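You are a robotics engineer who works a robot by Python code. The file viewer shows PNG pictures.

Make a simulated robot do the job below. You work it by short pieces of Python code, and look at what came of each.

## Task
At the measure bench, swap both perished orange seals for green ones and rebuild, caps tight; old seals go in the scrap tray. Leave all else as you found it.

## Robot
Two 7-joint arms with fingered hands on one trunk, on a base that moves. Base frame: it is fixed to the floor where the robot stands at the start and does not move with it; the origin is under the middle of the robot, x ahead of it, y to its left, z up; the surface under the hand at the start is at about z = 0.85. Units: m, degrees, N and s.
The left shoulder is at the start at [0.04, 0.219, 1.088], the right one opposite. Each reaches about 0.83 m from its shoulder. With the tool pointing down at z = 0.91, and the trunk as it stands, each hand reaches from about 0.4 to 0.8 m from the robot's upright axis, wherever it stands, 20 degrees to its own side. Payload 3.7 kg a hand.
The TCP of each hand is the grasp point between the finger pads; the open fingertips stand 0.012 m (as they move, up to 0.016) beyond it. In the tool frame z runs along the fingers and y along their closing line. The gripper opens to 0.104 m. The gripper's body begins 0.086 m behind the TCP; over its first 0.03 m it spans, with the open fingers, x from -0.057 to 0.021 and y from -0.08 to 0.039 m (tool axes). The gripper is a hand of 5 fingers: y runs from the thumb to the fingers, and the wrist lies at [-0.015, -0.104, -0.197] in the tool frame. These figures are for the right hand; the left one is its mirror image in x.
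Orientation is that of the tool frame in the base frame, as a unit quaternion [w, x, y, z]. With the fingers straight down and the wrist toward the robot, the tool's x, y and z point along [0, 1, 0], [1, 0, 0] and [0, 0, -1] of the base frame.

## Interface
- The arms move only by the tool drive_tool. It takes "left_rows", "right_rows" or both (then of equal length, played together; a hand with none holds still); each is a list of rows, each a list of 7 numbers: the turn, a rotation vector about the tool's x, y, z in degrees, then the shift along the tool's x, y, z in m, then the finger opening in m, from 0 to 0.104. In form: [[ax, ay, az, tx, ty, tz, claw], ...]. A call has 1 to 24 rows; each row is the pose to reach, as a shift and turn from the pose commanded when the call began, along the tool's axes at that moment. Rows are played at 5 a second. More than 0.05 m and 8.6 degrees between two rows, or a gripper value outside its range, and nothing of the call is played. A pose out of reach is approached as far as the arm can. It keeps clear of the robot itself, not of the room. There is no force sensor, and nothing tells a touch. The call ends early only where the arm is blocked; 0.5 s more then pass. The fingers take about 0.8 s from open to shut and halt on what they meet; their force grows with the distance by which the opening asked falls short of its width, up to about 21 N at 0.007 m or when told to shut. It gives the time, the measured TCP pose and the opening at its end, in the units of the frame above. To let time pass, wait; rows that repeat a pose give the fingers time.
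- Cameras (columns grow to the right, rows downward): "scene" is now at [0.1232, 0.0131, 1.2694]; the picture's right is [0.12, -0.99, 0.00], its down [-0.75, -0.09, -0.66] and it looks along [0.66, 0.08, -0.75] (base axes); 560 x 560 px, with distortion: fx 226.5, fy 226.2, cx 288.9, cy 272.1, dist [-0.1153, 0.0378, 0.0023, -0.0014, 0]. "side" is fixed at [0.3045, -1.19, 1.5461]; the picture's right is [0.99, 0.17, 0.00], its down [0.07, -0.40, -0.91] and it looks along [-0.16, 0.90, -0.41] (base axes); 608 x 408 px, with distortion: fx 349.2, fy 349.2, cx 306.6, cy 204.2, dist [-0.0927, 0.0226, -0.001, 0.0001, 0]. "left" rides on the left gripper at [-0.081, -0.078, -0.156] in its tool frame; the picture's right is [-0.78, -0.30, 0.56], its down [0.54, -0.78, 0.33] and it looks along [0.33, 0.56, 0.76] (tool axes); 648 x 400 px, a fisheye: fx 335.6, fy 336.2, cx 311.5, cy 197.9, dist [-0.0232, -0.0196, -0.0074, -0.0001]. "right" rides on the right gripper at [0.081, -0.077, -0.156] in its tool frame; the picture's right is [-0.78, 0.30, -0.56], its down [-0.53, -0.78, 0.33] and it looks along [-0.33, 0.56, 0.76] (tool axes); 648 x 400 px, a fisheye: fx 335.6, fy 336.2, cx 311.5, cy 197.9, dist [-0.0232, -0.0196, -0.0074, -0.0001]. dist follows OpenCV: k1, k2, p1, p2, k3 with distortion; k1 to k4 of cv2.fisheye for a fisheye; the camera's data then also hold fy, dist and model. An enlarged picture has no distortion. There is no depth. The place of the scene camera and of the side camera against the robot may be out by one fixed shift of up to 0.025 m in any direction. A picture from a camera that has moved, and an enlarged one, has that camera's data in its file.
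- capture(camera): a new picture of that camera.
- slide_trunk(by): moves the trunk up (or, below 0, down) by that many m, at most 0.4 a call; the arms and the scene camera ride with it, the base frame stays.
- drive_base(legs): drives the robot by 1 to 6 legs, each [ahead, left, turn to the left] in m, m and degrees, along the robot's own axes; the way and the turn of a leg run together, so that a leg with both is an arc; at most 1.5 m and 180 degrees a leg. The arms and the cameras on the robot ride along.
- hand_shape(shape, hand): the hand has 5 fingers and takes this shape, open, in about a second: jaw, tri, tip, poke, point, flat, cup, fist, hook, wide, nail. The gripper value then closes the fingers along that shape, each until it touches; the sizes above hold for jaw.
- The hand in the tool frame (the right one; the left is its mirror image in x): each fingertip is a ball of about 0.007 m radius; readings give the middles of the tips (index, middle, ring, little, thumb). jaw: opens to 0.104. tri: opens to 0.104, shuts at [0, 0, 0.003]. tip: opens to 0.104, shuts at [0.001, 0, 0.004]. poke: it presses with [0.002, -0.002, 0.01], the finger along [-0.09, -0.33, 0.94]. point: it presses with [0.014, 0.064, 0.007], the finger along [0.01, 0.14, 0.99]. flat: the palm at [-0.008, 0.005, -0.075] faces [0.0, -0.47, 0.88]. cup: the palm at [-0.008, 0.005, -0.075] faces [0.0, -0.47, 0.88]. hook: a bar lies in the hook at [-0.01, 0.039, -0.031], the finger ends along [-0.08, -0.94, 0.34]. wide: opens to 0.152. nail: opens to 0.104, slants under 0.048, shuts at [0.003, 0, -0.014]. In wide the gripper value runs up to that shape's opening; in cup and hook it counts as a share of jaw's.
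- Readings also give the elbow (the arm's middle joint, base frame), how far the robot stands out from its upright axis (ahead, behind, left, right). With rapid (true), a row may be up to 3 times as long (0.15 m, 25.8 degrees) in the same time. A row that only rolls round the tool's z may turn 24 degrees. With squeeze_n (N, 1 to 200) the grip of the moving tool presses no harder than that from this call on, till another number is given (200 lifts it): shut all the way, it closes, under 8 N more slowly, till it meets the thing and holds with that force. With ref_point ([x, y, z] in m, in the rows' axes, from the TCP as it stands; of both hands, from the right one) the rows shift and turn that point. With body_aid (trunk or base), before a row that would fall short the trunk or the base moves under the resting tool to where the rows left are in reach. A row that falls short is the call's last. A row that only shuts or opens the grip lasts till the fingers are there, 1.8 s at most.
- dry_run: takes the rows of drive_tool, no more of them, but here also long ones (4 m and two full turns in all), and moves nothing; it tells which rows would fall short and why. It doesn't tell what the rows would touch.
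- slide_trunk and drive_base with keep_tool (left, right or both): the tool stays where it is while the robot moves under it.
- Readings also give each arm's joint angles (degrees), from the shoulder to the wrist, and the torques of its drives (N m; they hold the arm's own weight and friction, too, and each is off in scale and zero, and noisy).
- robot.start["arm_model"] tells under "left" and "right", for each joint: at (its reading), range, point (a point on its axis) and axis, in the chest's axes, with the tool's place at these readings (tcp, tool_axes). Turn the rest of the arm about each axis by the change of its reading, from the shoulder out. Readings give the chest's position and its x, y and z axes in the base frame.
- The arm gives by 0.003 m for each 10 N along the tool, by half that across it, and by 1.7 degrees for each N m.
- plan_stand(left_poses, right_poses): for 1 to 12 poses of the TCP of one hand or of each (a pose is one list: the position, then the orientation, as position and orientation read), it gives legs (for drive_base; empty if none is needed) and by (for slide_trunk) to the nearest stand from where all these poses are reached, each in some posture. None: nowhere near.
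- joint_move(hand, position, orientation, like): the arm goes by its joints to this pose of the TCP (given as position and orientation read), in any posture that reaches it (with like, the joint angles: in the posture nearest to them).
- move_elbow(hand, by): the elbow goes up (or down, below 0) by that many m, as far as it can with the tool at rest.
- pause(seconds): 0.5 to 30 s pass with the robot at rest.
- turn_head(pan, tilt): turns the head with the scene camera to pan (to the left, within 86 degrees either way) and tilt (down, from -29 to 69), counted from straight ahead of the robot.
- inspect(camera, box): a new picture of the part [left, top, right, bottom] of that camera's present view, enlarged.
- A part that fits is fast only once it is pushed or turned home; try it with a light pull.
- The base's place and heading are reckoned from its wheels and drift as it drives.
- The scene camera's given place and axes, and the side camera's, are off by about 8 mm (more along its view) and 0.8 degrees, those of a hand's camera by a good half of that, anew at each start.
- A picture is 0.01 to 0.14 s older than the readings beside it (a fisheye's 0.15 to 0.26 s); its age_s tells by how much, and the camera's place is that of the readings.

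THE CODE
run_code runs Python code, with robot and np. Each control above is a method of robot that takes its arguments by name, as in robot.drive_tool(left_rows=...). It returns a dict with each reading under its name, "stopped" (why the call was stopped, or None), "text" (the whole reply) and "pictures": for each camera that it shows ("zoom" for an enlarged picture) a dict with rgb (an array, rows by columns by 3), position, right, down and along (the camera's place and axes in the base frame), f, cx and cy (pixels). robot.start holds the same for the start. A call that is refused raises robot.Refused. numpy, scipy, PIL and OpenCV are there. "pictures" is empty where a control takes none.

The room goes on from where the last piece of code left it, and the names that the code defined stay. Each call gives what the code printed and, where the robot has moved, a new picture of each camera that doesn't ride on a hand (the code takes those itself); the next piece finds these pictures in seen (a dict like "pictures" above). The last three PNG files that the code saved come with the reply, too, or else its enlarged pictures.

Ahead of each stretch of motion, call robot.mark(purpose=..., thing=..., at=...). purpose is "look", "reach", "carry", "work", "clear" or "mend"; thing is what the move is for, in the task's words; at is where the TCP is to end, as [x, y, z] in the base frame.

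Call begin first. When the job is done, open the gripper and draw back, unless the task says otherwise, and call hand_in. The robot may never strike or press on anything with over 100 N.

Request:
begin()

```text
The code runs in /workdir/runs/start0.
t: 0.0
left_position: [0.4536, 0.265, 1.2105]
left_orientation: [0.0, 0.706, 0.708, -0.001]
left_finger_gap: 0.1035
left_shape: jaw
left_fingertips: [[-0.0061, 0.0581, 0.0034], [0.0109, 0.0587, 0.0047], [0.029, 0.0603, -0.0008], [0.0422, 0.0571, -0.0194], [-0.0006, -0.0598, 0.0016]]
left_joint angles: [122.1, 50.7, -69.7, 93.3, 87.7, -106.6, 41.9]
left_joint torques: [9.13, -5.52, 6.36, -1.49, -0.37, 0.85, 0.01]
left_elbow: [0.219, 0.4566, 1.2073]
right_position: [0.4843, -0.0839, 1.1254]
right_orientation: [0.0, 0.707, 0.707, -0.001]
right_finger_gap: 0.1038
right_shape: jaw
right_fingertips: [[0.0053, 0.058, 0.0022], [-0.0115, 0.0582, 0.0039], [-0.0284, 0.0581, -0.0007], [-0.0437, 0.0572, -0.019], [-0.0001, -0.0585, 0.0018]]
right_joint angles: [123.5, 30.6, -88.1, 98.4, -92.9, 90.6, -112.2]
right_joint torques: [11.76, -0.56, 7.22, -1.25, -0.57, -0.27, -0.09]
right_elbow: [0.2755, -0.362, 1.2456]
trunk travel left (down, up): [-0.325, 0.146]
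robot x, y, heading: [0.0038, -0.0011, 0.1]
stands out: [0.56, 0.387, 0.528, 0.425]
chest position: [0.0014, 0.0011, 1.0877]
chest axes: [[1.0, 0.0, -0.0017], [0.0, 1.0, -0.0008], [0.0017, 0.0008, 1.0]]
head pan, tilt: [6.8, 48.6]
at 0 s; pictures: scene, side
```

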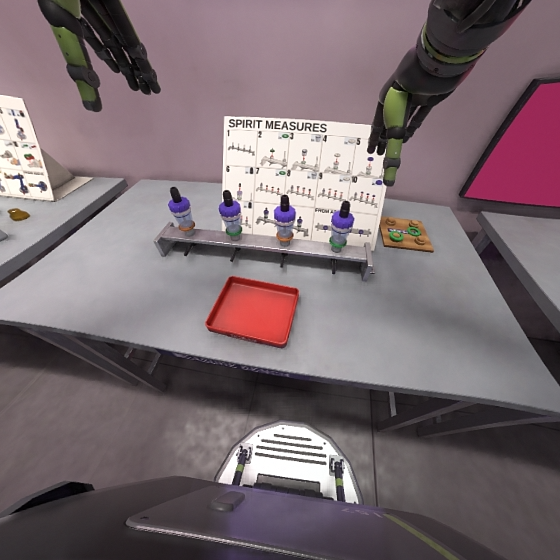

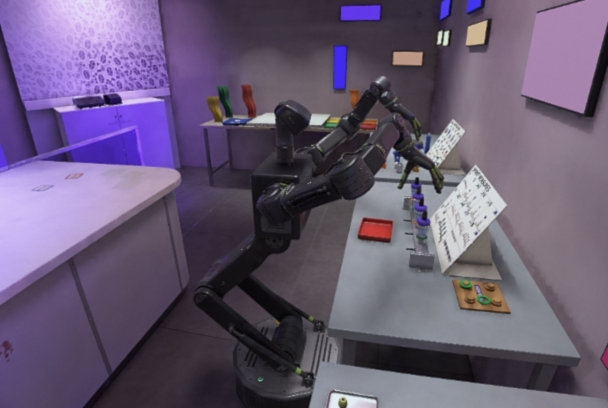

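```python
from PIL import Image
import cv2, json
def save(p,name):
    Image.fromarray(p['rgb'] if isinstance(p,dict) else p).save(name)
r=robot.inspect(camera='scene',box=[215,105,390,260]); z1=r['pictures']['zoom']; save(z1,'a.png'); print(z1['rgb'].shape, r['text'])
r=robot.inspect(camera='scene',box=[150,175,260,285]); z2=r['pictures']['zoom']; save(z2,'b.png')
r=robot.inspect(camera='scene',box=[365,195,445,275]); z3=r['pictures']['zoom']; save(z3,'c.png')
print(robot.start.keys()); print(robot.start['arm_model'])
```

```text
(560, 560, 3) 2.96 times; it has an f, cx and cy of its own
dict_keys(['stopped', 'text', 't', 'left_position', 'left_orientation', 'left_finger_gap', 'left_shape', 'left_fingertips', 'left_joint angles', 'left_joint torques', 'left_elbow', 'right_position', 'right_orientation', 'right_finger_gap', 'right_shape', 'right_fingertips', 'right_joint angles', 'right_joint torques', 'right_elbow', 'trunk travel left (down, up)', 'robot x, y, heading', 'stands out', 'chest position', 'chest axes', 'head pan, tilt', 'pictures', 'arm_model'])
{'left': {'at': [122.07, 50.66, -69.71, 93.29, 87.74, -106.57, 41.85], 'range': [[-66.0, 170.0], [-23.0, 147.0], [-147.0, 147.0], [2.0, 144.0], [-164.0, 164.0], [-115.0, 115.0], [-172.0, 172.0]], 'point': [[0.0382, 0.1498, 0.0008], [0.0382, 0.2183, 0.0008], [0.0892, 0.2919, 0.033], [0.217, 0.4516, 0.1217], [0.2655, 0.4065, 0.1909], [0.3447, 0.2794, 0.3221], [0.3779, 0.2794, 0.2782]], 'axis': [[0.0, -1.0, -0.0008], [-0.5324, -0.0007, 0.8465], [-0.5367, -0.7731, -0.3381], [0.7263, -0.2193, -0.6514], [-0.3979, 0.6386, -0.6587], [-0.5313, -0.7458, -0.402], [-0.6034, 0.0, 0.7975]], 'slides': [False, False, False, False, False, False, False], 'tcp': [0.4496, 0.2644, 0.125], 'tool_axes': [[-0.0011, 1.0, -0.0008], [1.0, 0.0011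, 0.0019], [0.0019, -0.0008, -1.0]]}, 'right': {'at': [123.51, 30.57, -88.06, 98.39, -92.89, 90.59, -112.21], 'range': [[-66.0, 170.0], [-23.0, 147.0], [-147.0, 147.0], [2.0, 144.0], [-164.0, 164.0], [-115.0, 115.0], [-172.0, 172.0]], 'point': [[0.0382, -0.1515, 0.0005], [0.0382, -0.22, 0.0005], [0.1064, -0.2684, 0.0458], [0.2737, -0.3642, 0.1577], [0.3168, -0.2851, 0.1903], [0.3757, -0.1009, 0.2376], [0.4088, -0.1008, 0.1937]], 'axis': [[0.0, -1.0, -0.0008], [0.5535, 0.0006, -0.8328], [0.7171, -0.509, 0.4762], [-0.5675, -0.0297, 0.8228], [0.2957, 0.9253, 0.2374], [-0.7388, 0.3791, -0.5572], [0.6025, 0.0011, -0.7981]], 'slides': [False, False, False, False, False, False, False], 'tcp': [0.4803, -0.0856, 0.0404], 'tool_axes': [[0.0003, 1.0, 0.0015], [1.0, -0.0003, 0.0008], [0.0008, 0.0015, -1.0]]}}
at 0 s; pictures: a.png, b.png, c.png
```

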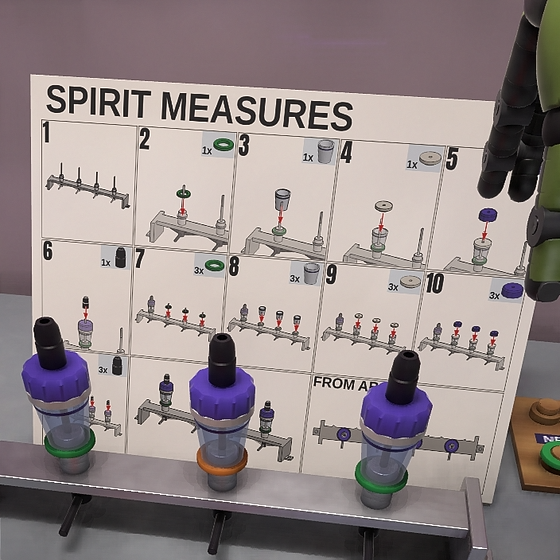

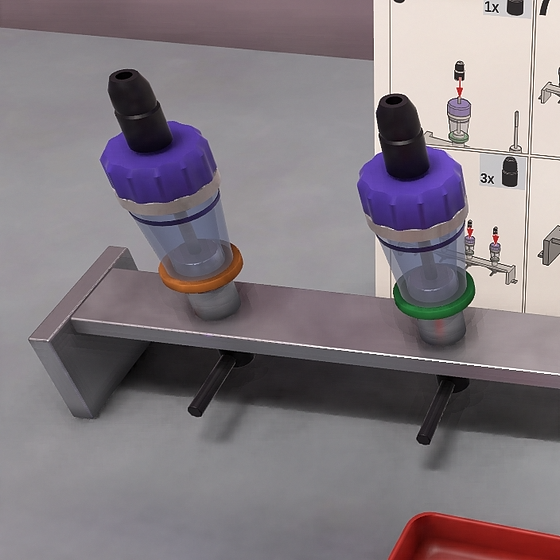

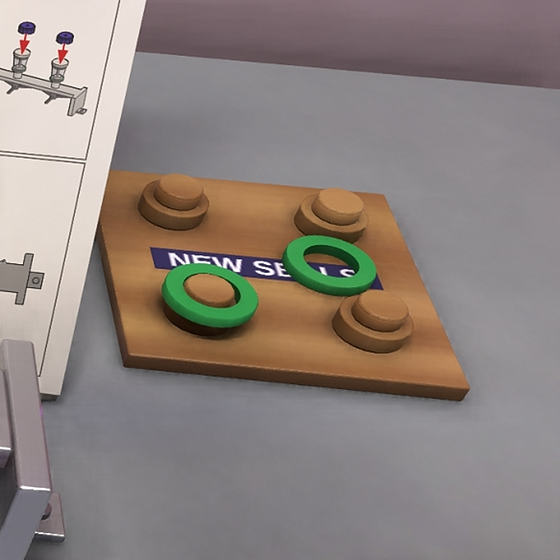

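```python
r=robot.inspect(camera='scene',box=[220,125,300,205]); save(r['pictures']['zoom'],'a.png'); print(r['text'])
r=robot.inspect(camera='scene',box=[300,128,385,213]); save(r['pictures']['zoom'],'b.png')
r=robot.inspect(camera='scene',box=[250,185,330,265]); save(r['pictures']['zoom'],'c.png')
```

```text
6.34 times; it has an f, cx and cy of its own
at 0 s; pictures: a.png, b.png, c.png
```

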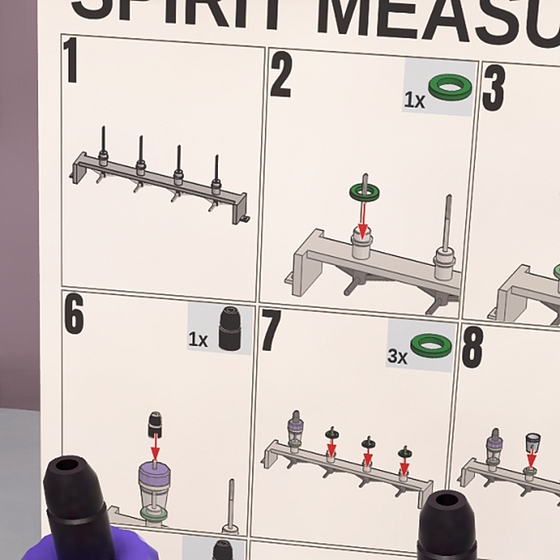

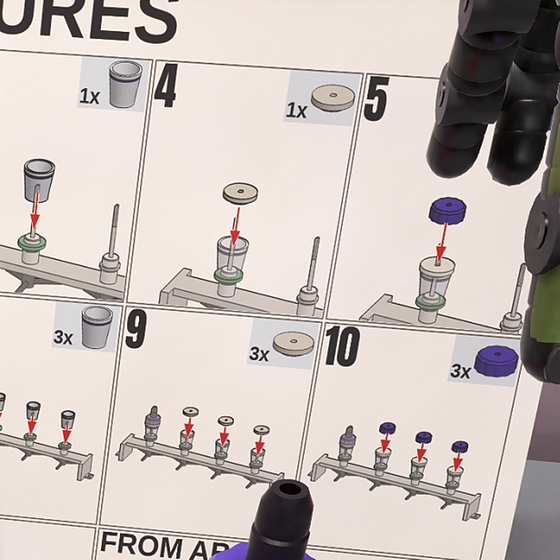

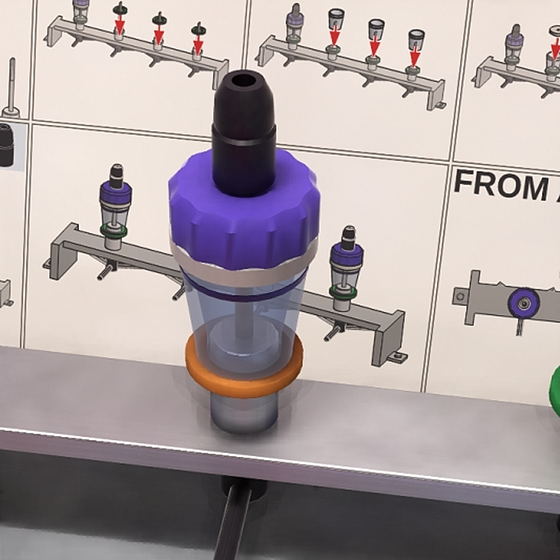

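```python
r=robot.inspect(camera='side',box=[370,160,470,280]); save(r['pictures']['zoom'],'a.png'); print(r['text'])
r=robot.inspect(camera='side',box=[440,260,530,325]); save(r['pictures']['zoom'],'b.png')
r=robot.capture(camera='right'); save(r['pictures']['right'],'c.png'); print(r['pictures']['right'].keys())
```

```text
3.33 times; it has an f, cx and cy of its own
dict_keys(['position', 'right', 'down', 'along', 'f', 'cx', 'cy', 'fy', 'dist', 'model', 'age_s', 'rgb'])
at 0 s; pictures: a.png, b.png, c.png
```

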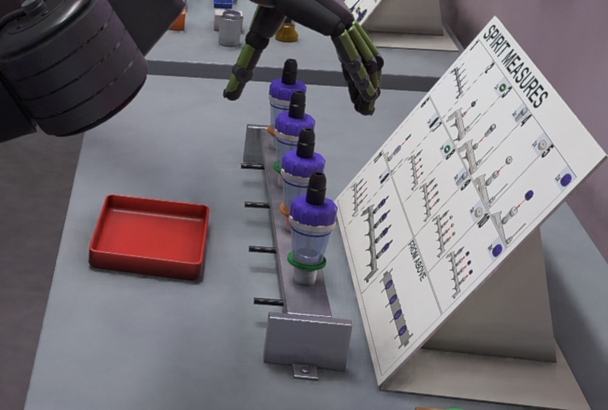

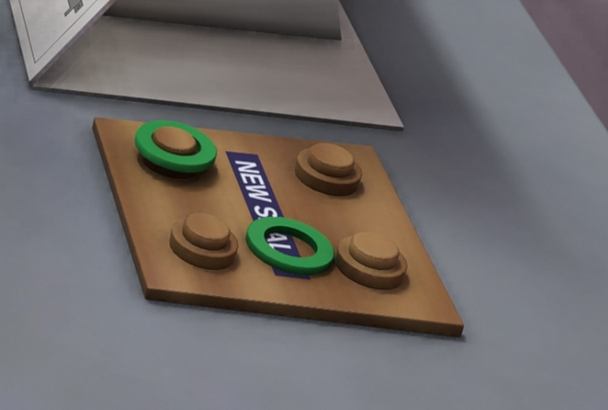

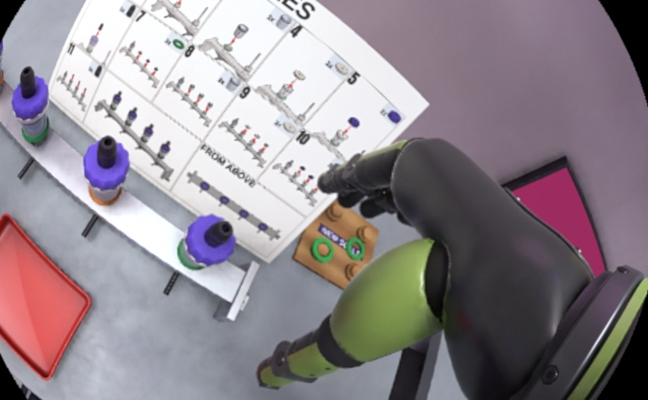

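```python
def zoom(cam,box,name=None):
    r=robot.inspect(camera=cam,box=list(box)); p=r['pictures']['zoom']
    if name: save(p,name)
    return p
def cap(cam,name=None):
    r=robot.capture(camera=cam); p=r['pictures'][cam]
    if name: save(p,name)
    return p
zr1=zoom('right',[285,190,395,300],'a.png')
zr2=zoom('right',[60,120,160,220],'b.png')
pl=cap('left','c.png')
print({k:v for k,v in zr1.items() if k!='rgb'})
```

```text
{'position': array([ 0.4066, -0.004 ,  1.2809]), 'right': array([ 0.2964, -0.7769,  0.5555]), 'down': array([-0.7775, -0.5341, -0.3322]), 'along': array([ 0.5548, -0.3335, -0.7623]), 'f': 1873.9, 'cx': 153.5, 'cy': 45.1, 'age_s': 0.184}
at 0 s; pictures: a.png, b.png, c.png
```

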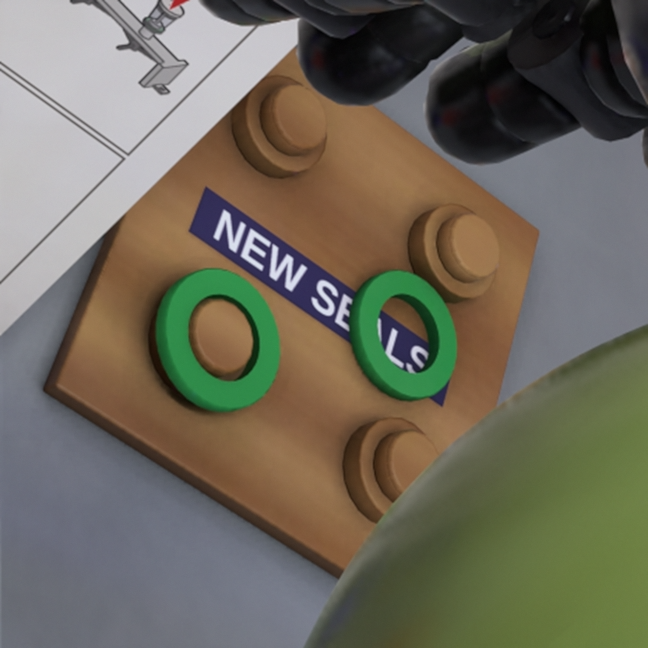

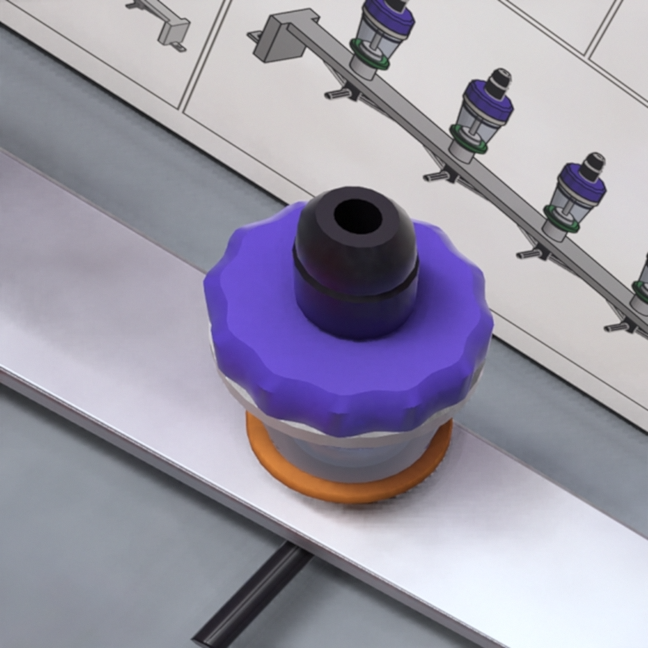

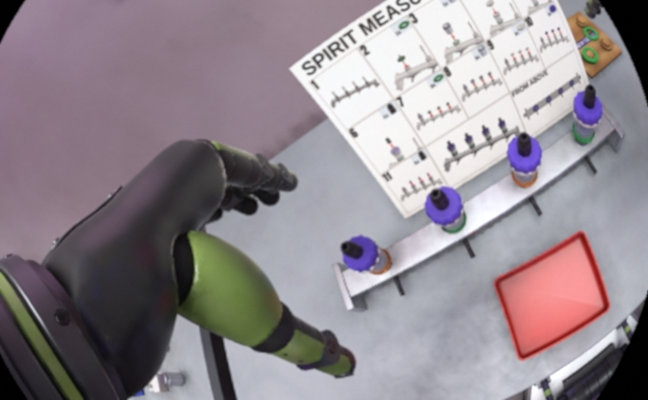

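```python
from scipy.spatial.transform import Rotation as Rot
from scipy.optimize import least_squares
def ray(p,u,v):
    if 'model' in p and p.get('model') and 'fish' in str(p['model']):
        K=np.array([[p['f'],0,p['cx']],[0,p['fy'],p['cy']],[0,0,1.]])
        x,y=cv2.fisheye.undistortPoints(np.array([[[u,v]]],float),K,np.array(p['dist'],float))[0,0]
    elif 'dist' in p:
        K=np.array([[p['f'],0,p['cx']],[0,p.get('fy',p['f']),p['cy']],[0,0,1.]])
        x,y=cv2.undistortPoints(np.array([[[u,v]]],float),K,np.array(p['dist'],float))[0,0]
    else:
        x,y=(u-p['cx'])/p['f'],(v-p['cy'])/p['f']
    d=np.array(p['along'])+x*np.array(p['right'])+y*np.array(p['down'])
    return np.array(p['position'],float),d/np.linalg.norm(d)
def proj(p,X):
    X=np.atleast_2d(np.array(X,float)); D=X-np.array(p['position'])
    c=np.stack([D@np.array(p['right']),D@np.array(p['down']),D@np.array(p['along'])],1)
    if 'model' in p and p.get('model') and 'fish' in str(p['model']):
        r=np.hypot(c[:,0],c[:,1]); th=np.arctan2(r,c[:,2]); k=p['dist']
        td=th*(1+k[0]*th**2+k[1]*th**4+k[2]*th**6+k[3]*th**8)
        return np.stack([p['cx']+p['f']*td*c[:,0]/r,p['cy']+p['fy']*td*c[:,1]/r],1)
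    elif 'dist' in p:
        K=np.array([[p['f'],0,p['cx']],[0,p.get('fy',p['f']),p['cy']],[0,0,1.]])
        return cv2.projectPoints(c,np.zeros(3),np.zeros(3),K,np.array(p['dist'],float))[0][:,0]
    return np.stack([p['cx']+p['f']*c[:,0]/c[:,2],p['cy']+p['f']*c[:,1]/c[:,2]],1)
def tri(rays):
    A=np.zeros((3,3));b=np.zeros(3)
    for o,d in rays:
        M=np.eye(3)-np.outer(d,d);A+=M;b+=M@o
    X=np.linalg.solve(A,b)
    return X,[float(np.linalg.norm(np.cross(X-o,d))) for o,d in rays]
def onz(p,u,v,z):
    o,d=ray(p,u,v); return o+d*(z-o[2])/d[2]
np.set_printoptions(precision=4,suppress=True,linewidth=150)
S0=cap('scene');D0=cap('side');L0=cap('left');R0=cap('right')
for P in (S0,D0,L0,R0): print({k:v for k,v in P.items() if k!='rgb'})
tips={'S':[(173.5,189.5),(226,192.5),(285,196.5),(346,202)],'L':[(346,247),(435,193),(524,138),(591,91)],'R':[None,(27,72),(108,141),(227,228)]}
for i in range(4):
    rs=[ray(S0,*tips['S'][i]),ray(L0,*tips['L'][i])]+([ray(R0,*tips['R'][i])] if tips['R'][i] else [])
    print(i,tri(rs))
zl1=zoom('left',[320,215,410,305],'a.png')
zl3=zoom('left',[480,120,570,210],'b.png')
zd=zoom('side',[395,205,450,260],'c.png')
```

```text
{'position': array([0.1232, 0.0131, 1.2694]), 'right': array([ 0.1184, -0.993 ,  0.0006]), 'down': array([-0.746 , -0.0893, -0.6599]), 'along': array([ 0.6553,  0.0777, -0.7514]), 'f': 226.5, 'cx': 288.9, 'cy': 272.1, 'fy': 226.2, 'dist': array([-0.1153,  0.0378,  0.0023, -0.0014,  0.    ]), 'model': 'radial', 'age_s': 0.028}
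{'position': array([ 0.3045, -1.19  ,  1.5461]), 'right': array([0.9851, 0.172 , 0.    ]), 'down': array([ 0.0703, -0.4026, -0.9127]), 'along': array([-0.157 ,  0.8991, -0.4087]), 'f': 349.2, 'cx': 306.6, 'cy': 204.2, 'fy': 349.2, 'dist': array([-0.0927,  0.0226, -0.001 ,  0.0001,  0.    ]), 'model': 'radial', 'age_s': 0.017}
{'position': array([0.3768, 0.1862, 1.3651]), 'right': array([-0.2971, -0.7776, -0.5541]), 'down': array([-0.7779,  0.5336, -0.3318]), 'along': array([ 0.5537,  0.3325, -0.7634]), 'f': 335.6, 'cx': 311.5, 'cy': 197.9, 'fy': 336.2, 'dist': array([-0.0232, -0.0196, -0.0074, -0.0001]), 'model': 'fisheye', 'age_s': 0.225}
{'position': array([ 0.4066, -0.004 ,  1.2809]), 'right': array([ 0.2964, -0.7769,  0.5555]), 'down': array([-0.7775, -0.5341, -0.3322]), 'along': array([ 0.5548, -0.3335, -0.7623]), 'f': 335.6, 'cx': 311.5, 'cy': 197.9, 'fy': 336.2, 'dist': array([-0.0232, -0.0196, -0.0074, -0.0001]), 'model': 'fisheye', 'age_s': 0.184}
0 (array([0.5305, 0.3103, 1.0376]), [0.00029485954531159874, 0.0002948595453116792])
1 (array([0.5276, 0.1921, 1.034 ]), [0.0020995529429064853, 0.003037250103187249, 0.0044410683049164726])
2 (array([0.5231, 0.0715, 1.0334]), [0.0040801289524630534, 0.0039678972935582035, 0.003479783705660063])
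3 (array([ 0.5184, -0.0494,  1.0323]), [0.004494074724133401, 0.0058723651405769425, 0.00465330857911773])
at 0 s; pictures: a.png, b.png, c.png
```

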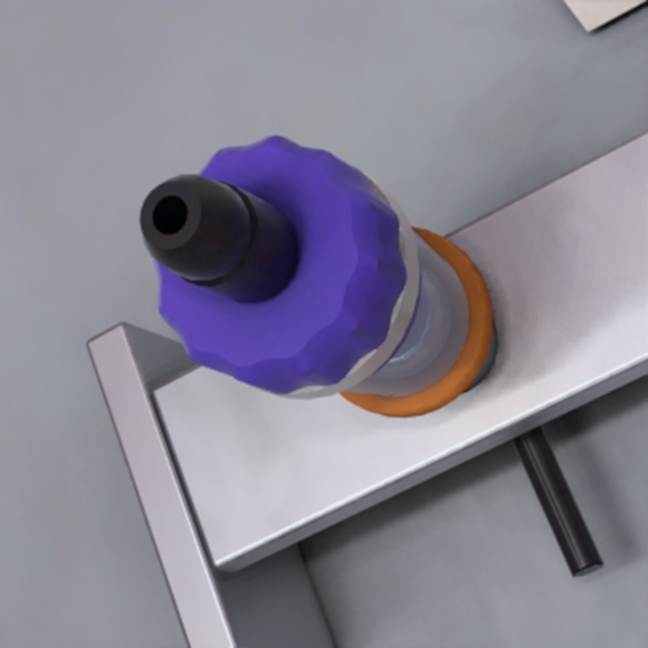

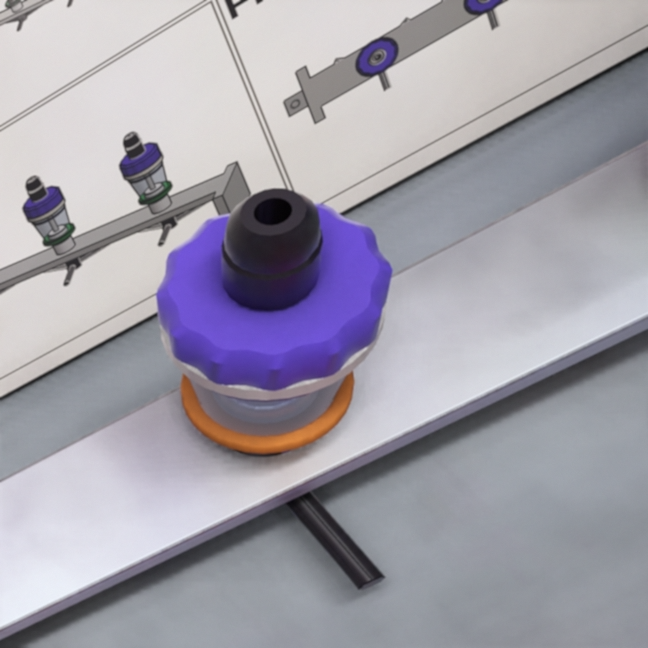

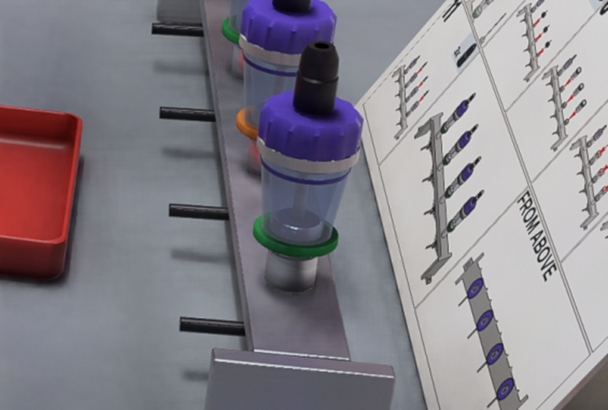

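```python
base0={'scene':S0,'side':D0,'left':L0,'right':R0}
def zoom_at(cam,X,half,basepic=None,name=None):
    bp=basepic if basepic is not None else cap(cam)
    u,v=proj(bp,X)[0]; H,W=bp['rgb'].shape[:2]
    l,t,r_,b=u-half,v-half,u+half,v+half
    l,t,r_,b=max(l,0),max(t,0),min(r_,W),min(b,H)
    p=zoom(cam,[int(round(l)),int(round(t)),int(round(r_)),int(round(b))],name); p['cam']=cam
    return p
def crop(p,X,half=60,scale=3,grid=True):
    u,v=proj(p,X)[0]; u0,v0=int(round(u))-half,int(round(v))-half
    M=np.array([[scale,0,-u0*scale+(scale-1)/2],[0,scale,-v0*scale+(scale-1)/2]],float)
    im=cv2.warpAffine(p['rgb'],M,(2*half*scale,2*half*scale),flags=cv2.INTER_CUBIC)
    return im,(u0,v0)
tipsX=np.array([[0.5305,0.3103,1.035],[0.5276,0.1921,1.034],[0.5231,0.0715,1.0334],[0.5184,-0.0494,1.0323]])
Z0={}
for cam in base0:
    for i in range(4):
        u,v=proj(base0[cam],tipsX[i]-[0,0,0.04])[0]
        H,W=base0[cam]['rgb'].shape[:2]
        if not(10<u<W-10 and 10<v<H-10): continue
        Z0[cam,i]=zoom_at(cam,tipsX[i]-[0,0,0.04],46 if cam!='side' else 34,base0[cam])
print(Z0.keys())
rows=[]
for cam in base0:
    row=[]
    for i in range(4):
        if (cam,i) in Z0:
            im,o=crop(Z0[cam,i],tipsX[i],half=75,scale=2); print(cam,i,o,Z0[cam,i]['f'])
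            im=(255*(im/255.)**0.55).astype(np.uint8)
        else: im=np.zeros((300,300,3),np.uint8)
        row.append(im)
    rows.append(np.hstack(row))
save(np.vstack(rows),'a.png')
```

```text
dict_keys([('scene', 0), ('scene', 1), ('scene', 2), ('scene', 3), ('side', 0), ('side', 1), ('side', 2), ('side', 3), ('left', 0), ('left', 1), ('left', 2), ('left', 3), ('right', 1), ('right', 2), ('right', 3)])
scene 0 (176, 119) 1234.5
scene 1 (193, 116) 1296.4
scene 2 (202, 108) 1327.8
scene 3 (220, 112) 1310.0
side 0 (232, 80) 2066.2
side 1 (235, 78) 2066.2
side 2 (237, 74) 2066.2
side 3 (236, 64) 2066.2
left 0 (133, 186) 2200.9
left 1 (172, 171) 1916.0
left 2 (197, 205) 1251.5
left 3 (291, 464) 326.9
right 1 (258, 205) 684.5
right 2 (303, 168) 1364.4
right 3 (374, 159) 2042.8
at 0 s; pictures: a.png
```

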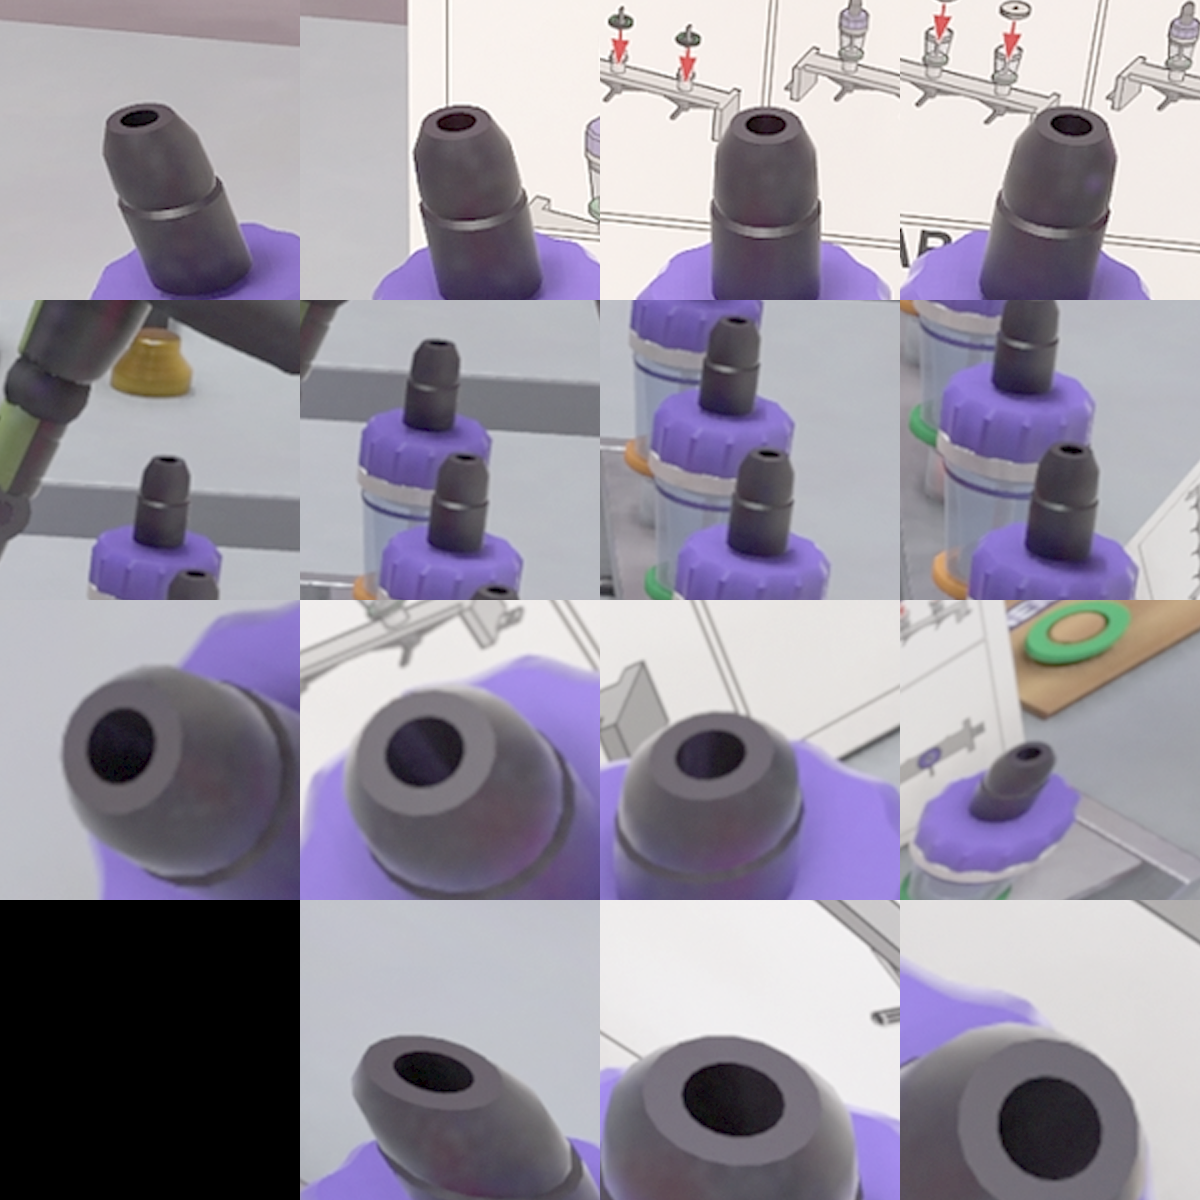

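```python
OBS=[]  # (cam, pic-pose dict, normalised xy, feature id, sigma(rad))
def pose_of(p): return dict(position=np.array(p['position'],float),R=np.stack([p['right'],p['down'],p['along']],1).astype(float))
def addobs(cam,p,u,v,fid,sig=None):
    o,d=ray(p,u,v); P=pose_of(p); c=np.linalg.solve(P['R'],d); c/=np.linalg.norm(c)
    OBS.append(dict(cam=cam,pos=P['position'],R=P['R'],dir=c,fid=fid,sig=sig or max(1.0/p['f'],0.0004)))
mm={'scene':[(139,118),(456,121),(766,123),(1071,124)],'side':[(170,459),(467,457),(769,454),(1072,450)],'left':[(121,746),(424,752),(711,754),(1029,753)],'right':[None,(433,1072),(733,1099),(1050,1128)]}
for r_,cam in enumerate(base0):
    for i in range(4):
        if mm[cam][i] is None: continue
        _,o=crop(Z0[cam,i],tipsX[i],half=75,scale=2)
        x,y=mm[cam][i]
        addobs(cam,Z0[cam,i],o[0]+(x-300*i-0.5)/2,o[1]+(y-300*r_-0.5)/2,'tip%d'%i)
# sign corners (rough)
c_tl=tri([ray(S0,223.5,116),ray(L0,290,68)]); c_bl=tri([ray(R0,50,104),ray(L0,404,218)])
c_br=tri([ray(S0,376,251),ray(R0,268,264),ray(D0,443,274)]); c_tr=tri([ray(R0,429,103),ray(D0,507,205)])
print(c_tl,c_bl,c_br,c_tr,sep='\n')
zs=zoom('scene',[195,260,315,360],'a.png')
zt=zoom('scene',[360,90,440,190],'b.png')
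```

```text
(array([0.7375, 0.2512, 1.1284]), [0.0027109856334806724, 0.0027109856334807734])
(array([0.6198, 0.2715, 0.8064]), [0.006566189553483764, 0.0065661895534836826])
(array([ 0.5851, -0.1665,  0.8565]), [0.0023166761944509355, 0.008950164385033904, 0.007719664354181856])
(array([ 0.736 , -0.1712,  1.1223]), [0.0051936562043578055, 0.00519365620435795])
at 0 s; pictures: a.png, b.png
```

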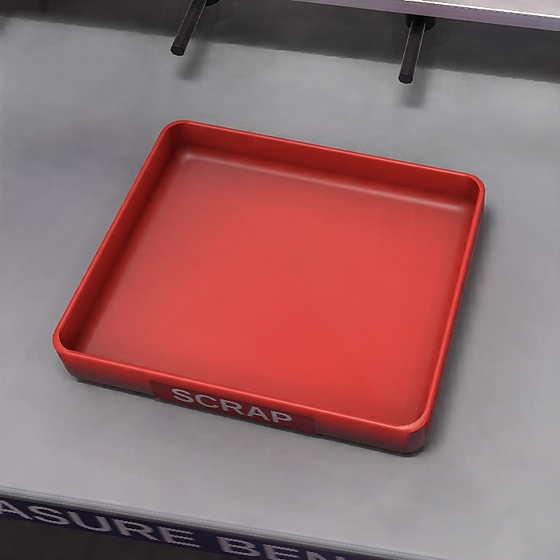

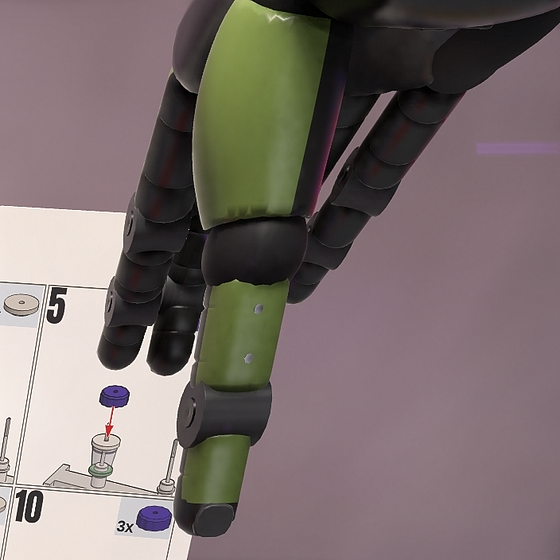

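```python
O=np.array([0.590,-0.168,0.857]); ea=np.array([0.036,1,0]); ea/=np.linalg.norm(ea)
eb=np.array([0.722,-0.173,1.125])-O; eb-=ea*(eb@ea); eb/=np.linalg.norm(eb)
def rectify(p,O,ea,eb,a0,a1,b0,b1,res):
    A,B=np.meshgrid(np.arange(a1,a0,-res),np.arange(b1,b0,-res))
    X=O+A[...,None]*ea+B[...,None]*eb
    uv=proj(p,X.reshape(-1,3)).reshape(A.shape+(2,)).astype(np.float32)
    im=cv2.remap(p['rgb'],uv[...,0],uv[...,1],cv2.INTER_LINEAR)
    return im,uv
ZS={'scene':zoom('scene',[215,105,390,260]),'left':zoom('left',[290,0,590,220]),'right':zoom('right',[50,0,430,270]),'side':zoom('side',[420,160,512,280])}
RS={c:rectify(ZS[c],O,ea,eb,-0.02,0.46,-0.02,0.34,0.0008) for c in ZS}
save(np.vstack([np.hstack([RS['scene'][0],RS['left'][0]]),np.hstack([RS['right'][0],RS['side'][0]])]),'a.png')
```

```text
at 0 s; pictures: a.png
```

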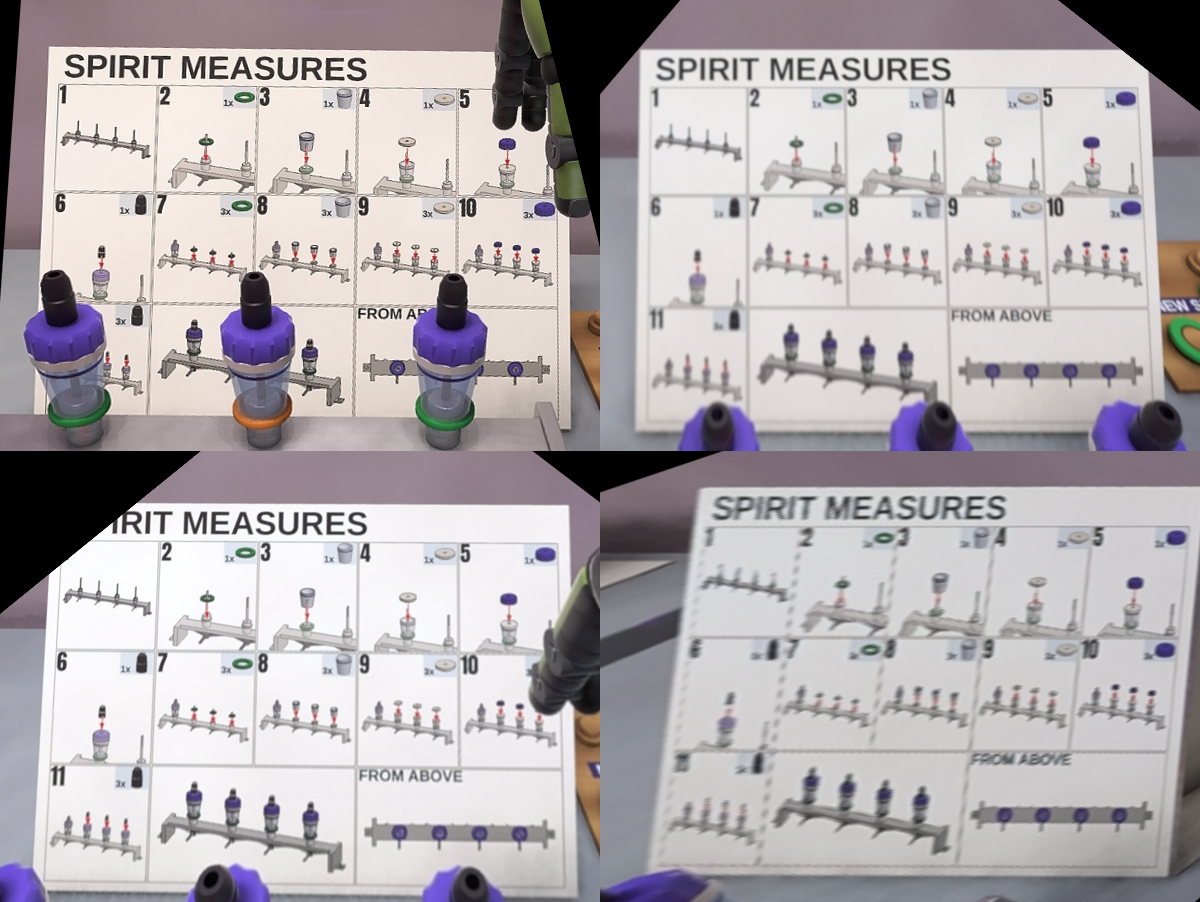

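```python
def gray(im,s=0): 
    g=cv2.cvtColor(im,cv2.COLOR_RGB2GRAY).astype(np.float32)
    return cv2.GaussianBlur(g,(0,0),s) if s else g
TPL=gray(RS['right'][0],1.0)
# template points (in right's rectified picture)
tp=[(120,80),(200,75),(290,75),(345,75),(105,150),(165,100),(240,105),(205,160),(265,100),(308,150),(342,105),(365,100),(408,150),(442,105),(465,100),(508,150),(545,105),(62,215),(140,215),(102,275),(163,215),(238,215),(200,275),(262,215),(302,275),(340,215),(363,215),(402,275),(440,215),(470,215),(500,278),(58,328),(135,328),(95,385),(195,360),(235,370),(275,380),(315,390),(385,325),(440,325),(400,385),(440,385),(480,385),(520,385)]
def match_sign(p,cam,rng=16,minscore=0.8,H0=None,verbose=False):
    im,uv=rectify(p,O,ea,eb,-0.02,0.46,-0.02,0.34,0.0008); g=gray(im,1.0)
    H=np.eye(3) if H0 is None else H0
    out=[]
    for it,(h,r_) in enumerate([(26,rng),(16,4),(16,3)]):
        gw=cv2.warpPerspective(g,H,g.shape[::-1],flags=cv2.INTER_LINEAR|cv2.WARP_INVERSE_MAP)
        A=[];B=[];K=[]
        for k,(x,y) in enumerate(tp):
            if x-h-r_<0 or y-h-r_<0 or x+h+r_>=g.shape[1] or y+h+r_>=g.shape[0]: continue
            T=TPL[y-h:y+h+1,x-h:x+h+1]; S=gw[y-h-r_:y+h+r_+1,x-h-r_:x+h+r_+1]
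            if S.std()<3: continue
            c=cv2.matchTemplate(S,T,cv2.TM_CCOEFF_NORMED); j,i=np.unravel_index(c.argmax(),c.shape)
            if c.max()<(0.55 if it==0 else minscore) or not(0<i<2*r_ and 0<j<2*r_): continue
            dx=0.5*(c[j,i-1]-c[j,i+1])/(c[j,i-1]-2*c[j,i]+c[j,i+1]); dy=0.5*(c[j-1,i]-c[j+1,i])/(c[j-1,i]-2*c[j,i]+c[j+1,i])
            q=H@np.array([x+i-r_+dx,y+j-r_+dy,1]); A.append((x,y));B.append(q[:2]/q[2]);K.append(k)
        if len(A)<5: return []
        A=np.array(A,float);B=np.array(B)
        if len(A)>=10: H,inl=cv2.findHomography(A,B,cv2.RANSAC,2.5 if it==0 else 1.0)
        else:
            M,inl=cv2.estimateAffine2D(A,B,ransacReprojThreshold=2.0); H=np.vstack([M,[0,0,1]])
        if H is None: return []
    for k,b,ok in zip(K,B,inl[:,0]):
        if ok:
            w=cv2.getRectSubPix(uv[...,0],(1,1),(float(b[0]),float(b[1])))[0,0],cv2.getRectSubPix(uv[...,1],(1,1),(float(b[0]),float(b[1])))[0,0]
            out.append((k,w))
    return out
for c in ZS:
    H0=None
    if c=='side':
        M=cv2.getAffineTransform(np.float32([(165,100),(545,105),(400,385)]),np.float32([(204,87),(577,88),(405,366)])); H0=np.vstack([M,[0,0,1]])
    m=match_sign(ZS[c],c,H0=H0); print(c,len(m),ZS[c]['f'])
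    for k,w in m: addobs(c,ZS[c],w[0],w[1],'sg%d'%k,sig=0.0008)
zb={'scene':z3,'side':zoom('side',[440,260,530,325]),'right':zr1}
zb['left']=zoom('left',[560,5,630,85],'a.png')
zoom('scene',[150,215,200,265],'b.png');zoom('scene',[345,235,395,285],'c.png')
```

```text
scene 36 671.4
left 44 393.9
right 44 364.9
side 44 1150.9
at 0 s; pictures: a.png, b.png, c.png
```

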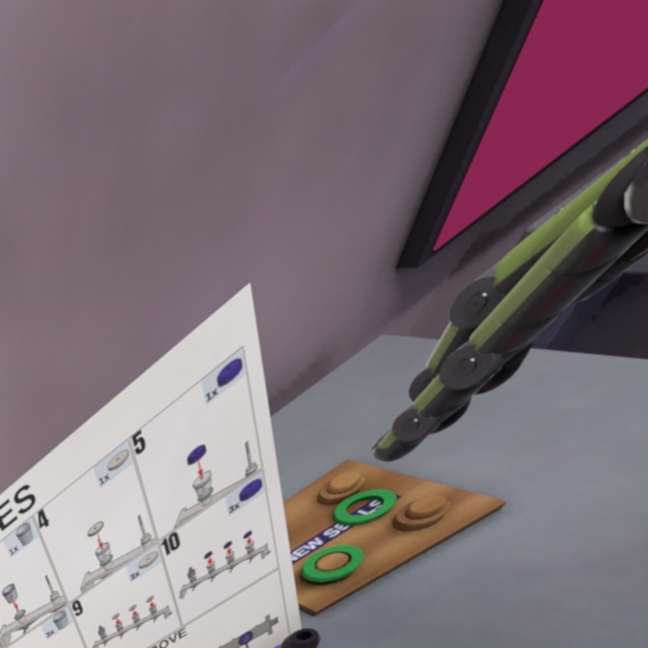

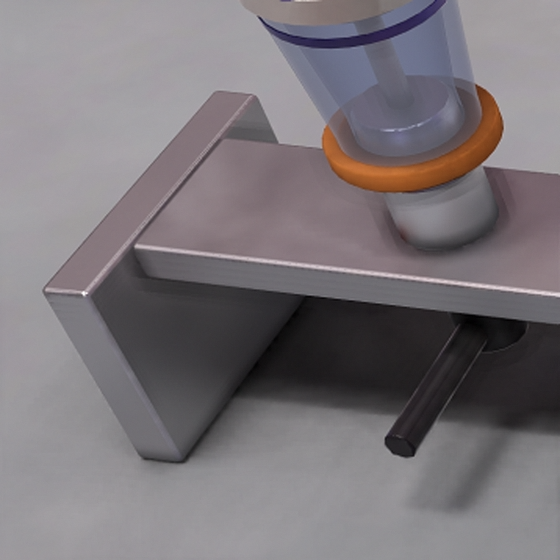

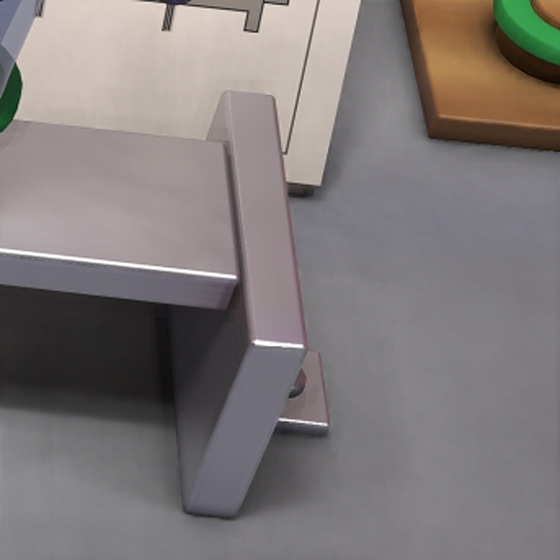

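```python
man=[('scene',z3,{'bFL':(124,355),'bFR':(469,389),'bBR':(386,194),'pBL':(180,187),'pBR':(340,204),'pFR':(382,306),'pFL':(209,289)}),
('side',zb['side'],{'bFL':(94,118),'bFR':(146,289),'bBR':(463,325),'pFL':(174,139),'pBL':(331,156),'pFR':(206,226),'pBR':(373,246)}),
('right',zr1,{'bFL':(48,384),'bBR':(539,232),'pBL':(295,121),'pBR':(474,247),'pFL':(223,337)}),
('left',zb['left'],{'bFL':(313,610),'bFR':(504,503),'bBR':(348,460),'pBR':(344,480),'pFR':(425,504),'pFL':(333,562)}),
('scene',zs,{'lv1':(177,51),'lv2':(405,79)}),('scene',z2,{'lv0':(195,412),'lv1':(424,440)}),
('left',zl1,{'lv0':(588,570)}),('left',zl3,{'lv2':(372,583)}),('right',zr2,{'lv2':(207,643)}),
('side',zd,{'lv2':(170,210),'lv1':(160,114),'lv0':(152,29)})]
for cam,p,d in man:
    for k,(u,v) in d.items(): addobs(cam,p,u,v,k,sig=max(2.0/p['f'],0.001))
CAMS=['scene','side','left','right']
CAL={c:np.zeros(6) for c in CAMS}
KNOWN={}  # fid -> (X, sigma)
PRI={'scene':(0.015,0.8),'side':(0.015,0.8),'left':(0.003,0.4),'right':(0.003,0.4)}
def corr_pose(cam,pos,R,cal=None):
    c=CAL[cam] if cal is None else cal
    return pos+R@c[3:], R@Rot.from_rotvec(c[:3]).as_matrix()
def fix(p,cam=None):
    cam=cam or p['cam']; P=pose_of(p); U,_,Vt=np.linalg.svd(P['R']); pos,R=corr_pose(cam,P['position'],U@Vt)
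    q=dict(p); q.update(position=pos,right=R[:,0],down=R[:,1],along=R[:,2],cam=cam); return q
PTS={}
def BA(verbose=True):
    from scipy.sparse import lil_matrix
    from collections import Counter
    cnt=Counter(o['fid'] for o in OBS)
    obs=[o for o in OBS if cnt[o['fid']]>=2 or o['fid'] in KNOWN]
    fids=sorted({o['fid'] for o in obs}); fi={f:i for i,f in enumerate(fids)}
    X0=[]
    for f in fids:
        if f in KNOWN: X0.append(KNOWN[f][0]); continue
        rs=[]
        for o in obs:
            if o['fid']==f:
                pos,R=corr_pose(o['cam'],o['pos'],o['R']); rs.append((pos,R@o['dir']/np.linalg.norm(R@o['dir'])))
        X0.append(tri(rs)[0])
    ci=np.array([CAMS.index(o['cam']) for o in obs]); pi=np.array([fi[o['fid']] for o in obs])
    POS=np.array([o['pos'] for o in obs]); RR=np.array([o['R'] for o in obs]); D=np.array([o['dir'] for o in obs]); SG=np.array([o['sig'] for o in obs])
    kn=[f for f in fids if f in KNOWN]
    def res(x):
        C=x[:24].reshape(4,6); X=x[24:].reshape(-1,3)
        dR=Rot.from_rotvec(C[:,:3]).as_matrix()
        pos=POS+np.einsum('nij,nj->ni',RR,C[ci,3:]); d=np.einsum('nij,njk,nk->ni',RR,dR[ci],D); d/=np.linalg.norm(d,axis=1)[:,None]
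        v=X[pi]-pos; v/=np.linalg.norm(v,axis=1)[:,None]
        r=[((v-d)/SG[:,None]).ravel()]
        for j,c in enumerate(CAMS): r.append(np.r_[C[j,:3]/np.radians(PRI[c][1]),C[j,3:]/PRI[c][0]])
        for f in kn: r.append((X[fi[f]]-KNOWN[f][0])/KNOWN[f][1])
        # the four tips are level
        r.append(np.diff([X[fi['tip%d'%i],2] for i in range(4)])/0.0002)
        return np.concatenate(r)
    x0=np.r_[np.concatenate([CAL[c] for c in CAMS]),np.ravel(X0)]
    s=least_squares(res,x0,loss='soft_l1',f_scale=2.0,x_scale=0.001,max_nfev=40)
    for j,c in enumerate(CAMS): CAL[c]=s.x[6*j:6*j+6]
    for f in fids: PTS[f]=s.x[24+3*fi[f]:27+3*fi[f]]
    e=np.linalg.norm(s.fun[:3*len(obs)].reshape(-1,3),axis=1)
    if verbose:
        try: sd=np.sqrt(np.diag(np.linalg.inv(s.jac.T@s.jac)))
        except: sd=np.zeros(len(s.x))
        for j,c in enumerate(CAMS): print(c,np.degrees(CAL[c][:3]).round(2),(CAL[c][3:]*1000).round(1),'sd',(sd[6*j+3:6*j+6]*1000).round(1),'rms',e[ci==j].mean().round(2))
        print('bad',[(o['cam'],o['fid'],round(x,1)) for o,x in zip(obs,e) if x>3])
        for f in fids:
            if f[:2] not in('sg','ft'): print(f,PTS[f],(sd[24+3*fi[f]:27+3*fi[f]]*1000).round(1))
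BA()
def Rq(q): return Rot.from_quat([q[1],q[2],q[3],q[0]]).as_matrix()
def qR(R): x,y,z,w=Rot.from_matrix(R).as_quat(); return [w,x,y,z]
ST=robot.start
def tipsW(st,h): return np.array(st[h+'_position'])+np.array(st[h+'_fingertips'])@Rq(st[h+'_orientation']).T
def draw_ball(im,p,X,r,col=(255,255,0)):
    d=X-p['position']; d/=np.linalg.norm(d); a=np.cross(d,[0.3,0.2,1]); a/=np.linalg.norm(a); b=np.cross(d,a)
    t=np.linspace(0,2*np.pi,40); uv=proj(p,X+r*(np.cos(t)[:,None]*a+np.sin(t)[:,None]*b))
    cv2.polylines(im,[np.round(uv*8).astype(np.int32)],True,col,1,cv2.LINE_AA,3)
def bright(im,g=0.6): return (255*(im/255.)**g).astype(np.uint8)
ims=[];ZF={}
for cam,h,k in [('right','right',0),('right','right',4),('scene','right',0),('left','left',0),('left','left',4),('scene','left',0)]:
    T=tipsW(ST,h); p=zoom_at(cam,T[k] if cam!='scene' else (T[0]+T[4])/2,45,base0[cam]); ZF[cam,h,k]=p; q=fix(p); im=bright(p['rgb'])
    for X in T: draw_ball(im,q,X,0.007)
    ims.append(cv2.resize(im,(500,500)))
save(np.vstack([np.hstack(ims[:3]),np.hstack(ims[3:])]),'a.png')
```

```text
scene [ 0.13  0.65 -0.27] [-6.3  5.8  4. ] sd [2.6 3.6 3.2] rms 0.2
side [ 0.62 -0.19  0.54] [-0.2 10.   5.4] sd [ 6.8  5.1 12.7] rms 0.26
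left [0.13 0.12 0.3 ] [ 0.6  1.2 -5.4] sd [2.5 2.3 2.7] rms 0.22
right [ 0.16  0.   -0.16] [-0.6 -2.8  3.2] sd [2.3 2.4 2.8] rms 0.18
bad []
bBR [ 0.7449 -0.34    0.8589] [5.3 5.1 5.9]
bFL [ 0.6086 -0.1937  0.8573] [4.2 3.8 5.8]
bFR [ 0.6047 -0.3356  0.858 ] [4.4 5.  5.8]
lv0 [0.483  0.3147 0.876 ] [3.6 3.6 5.7]
lv1 [0.4791 0.1937 0.8755] [3.7 3.  5.7]
lv2 [0.4742 0.0727 0.876 ] [3.4 2.4 5.6]
pBL [ 0.7151 -0.2319  0.8726] [4.9 4.2 5.8]
pBR [ 0.7137 -0.3051  0.873 ] [5.  4.8 5.8]
pFL [ 0.6394 -0.2303  0.8734] [4.4 4.1 5.7]
pFR [ 0.6375 -0.3021  0.8732] [4.5 4.7 5.7]
tip0 [0.5315 0.3127 1.0321] [3.4 3.5 4.1]
tip1 [0.5269 0.1918 1.0321] [3.2 2.7 4.1]
tip2 [0.5222 0.0708 1.0321] [3.1 2.4 4.1]
tip3 [ 0.5174 -0.0504  1.0321] [3.2 2.7 4.1]
at 0 s; pictures: a.png
```

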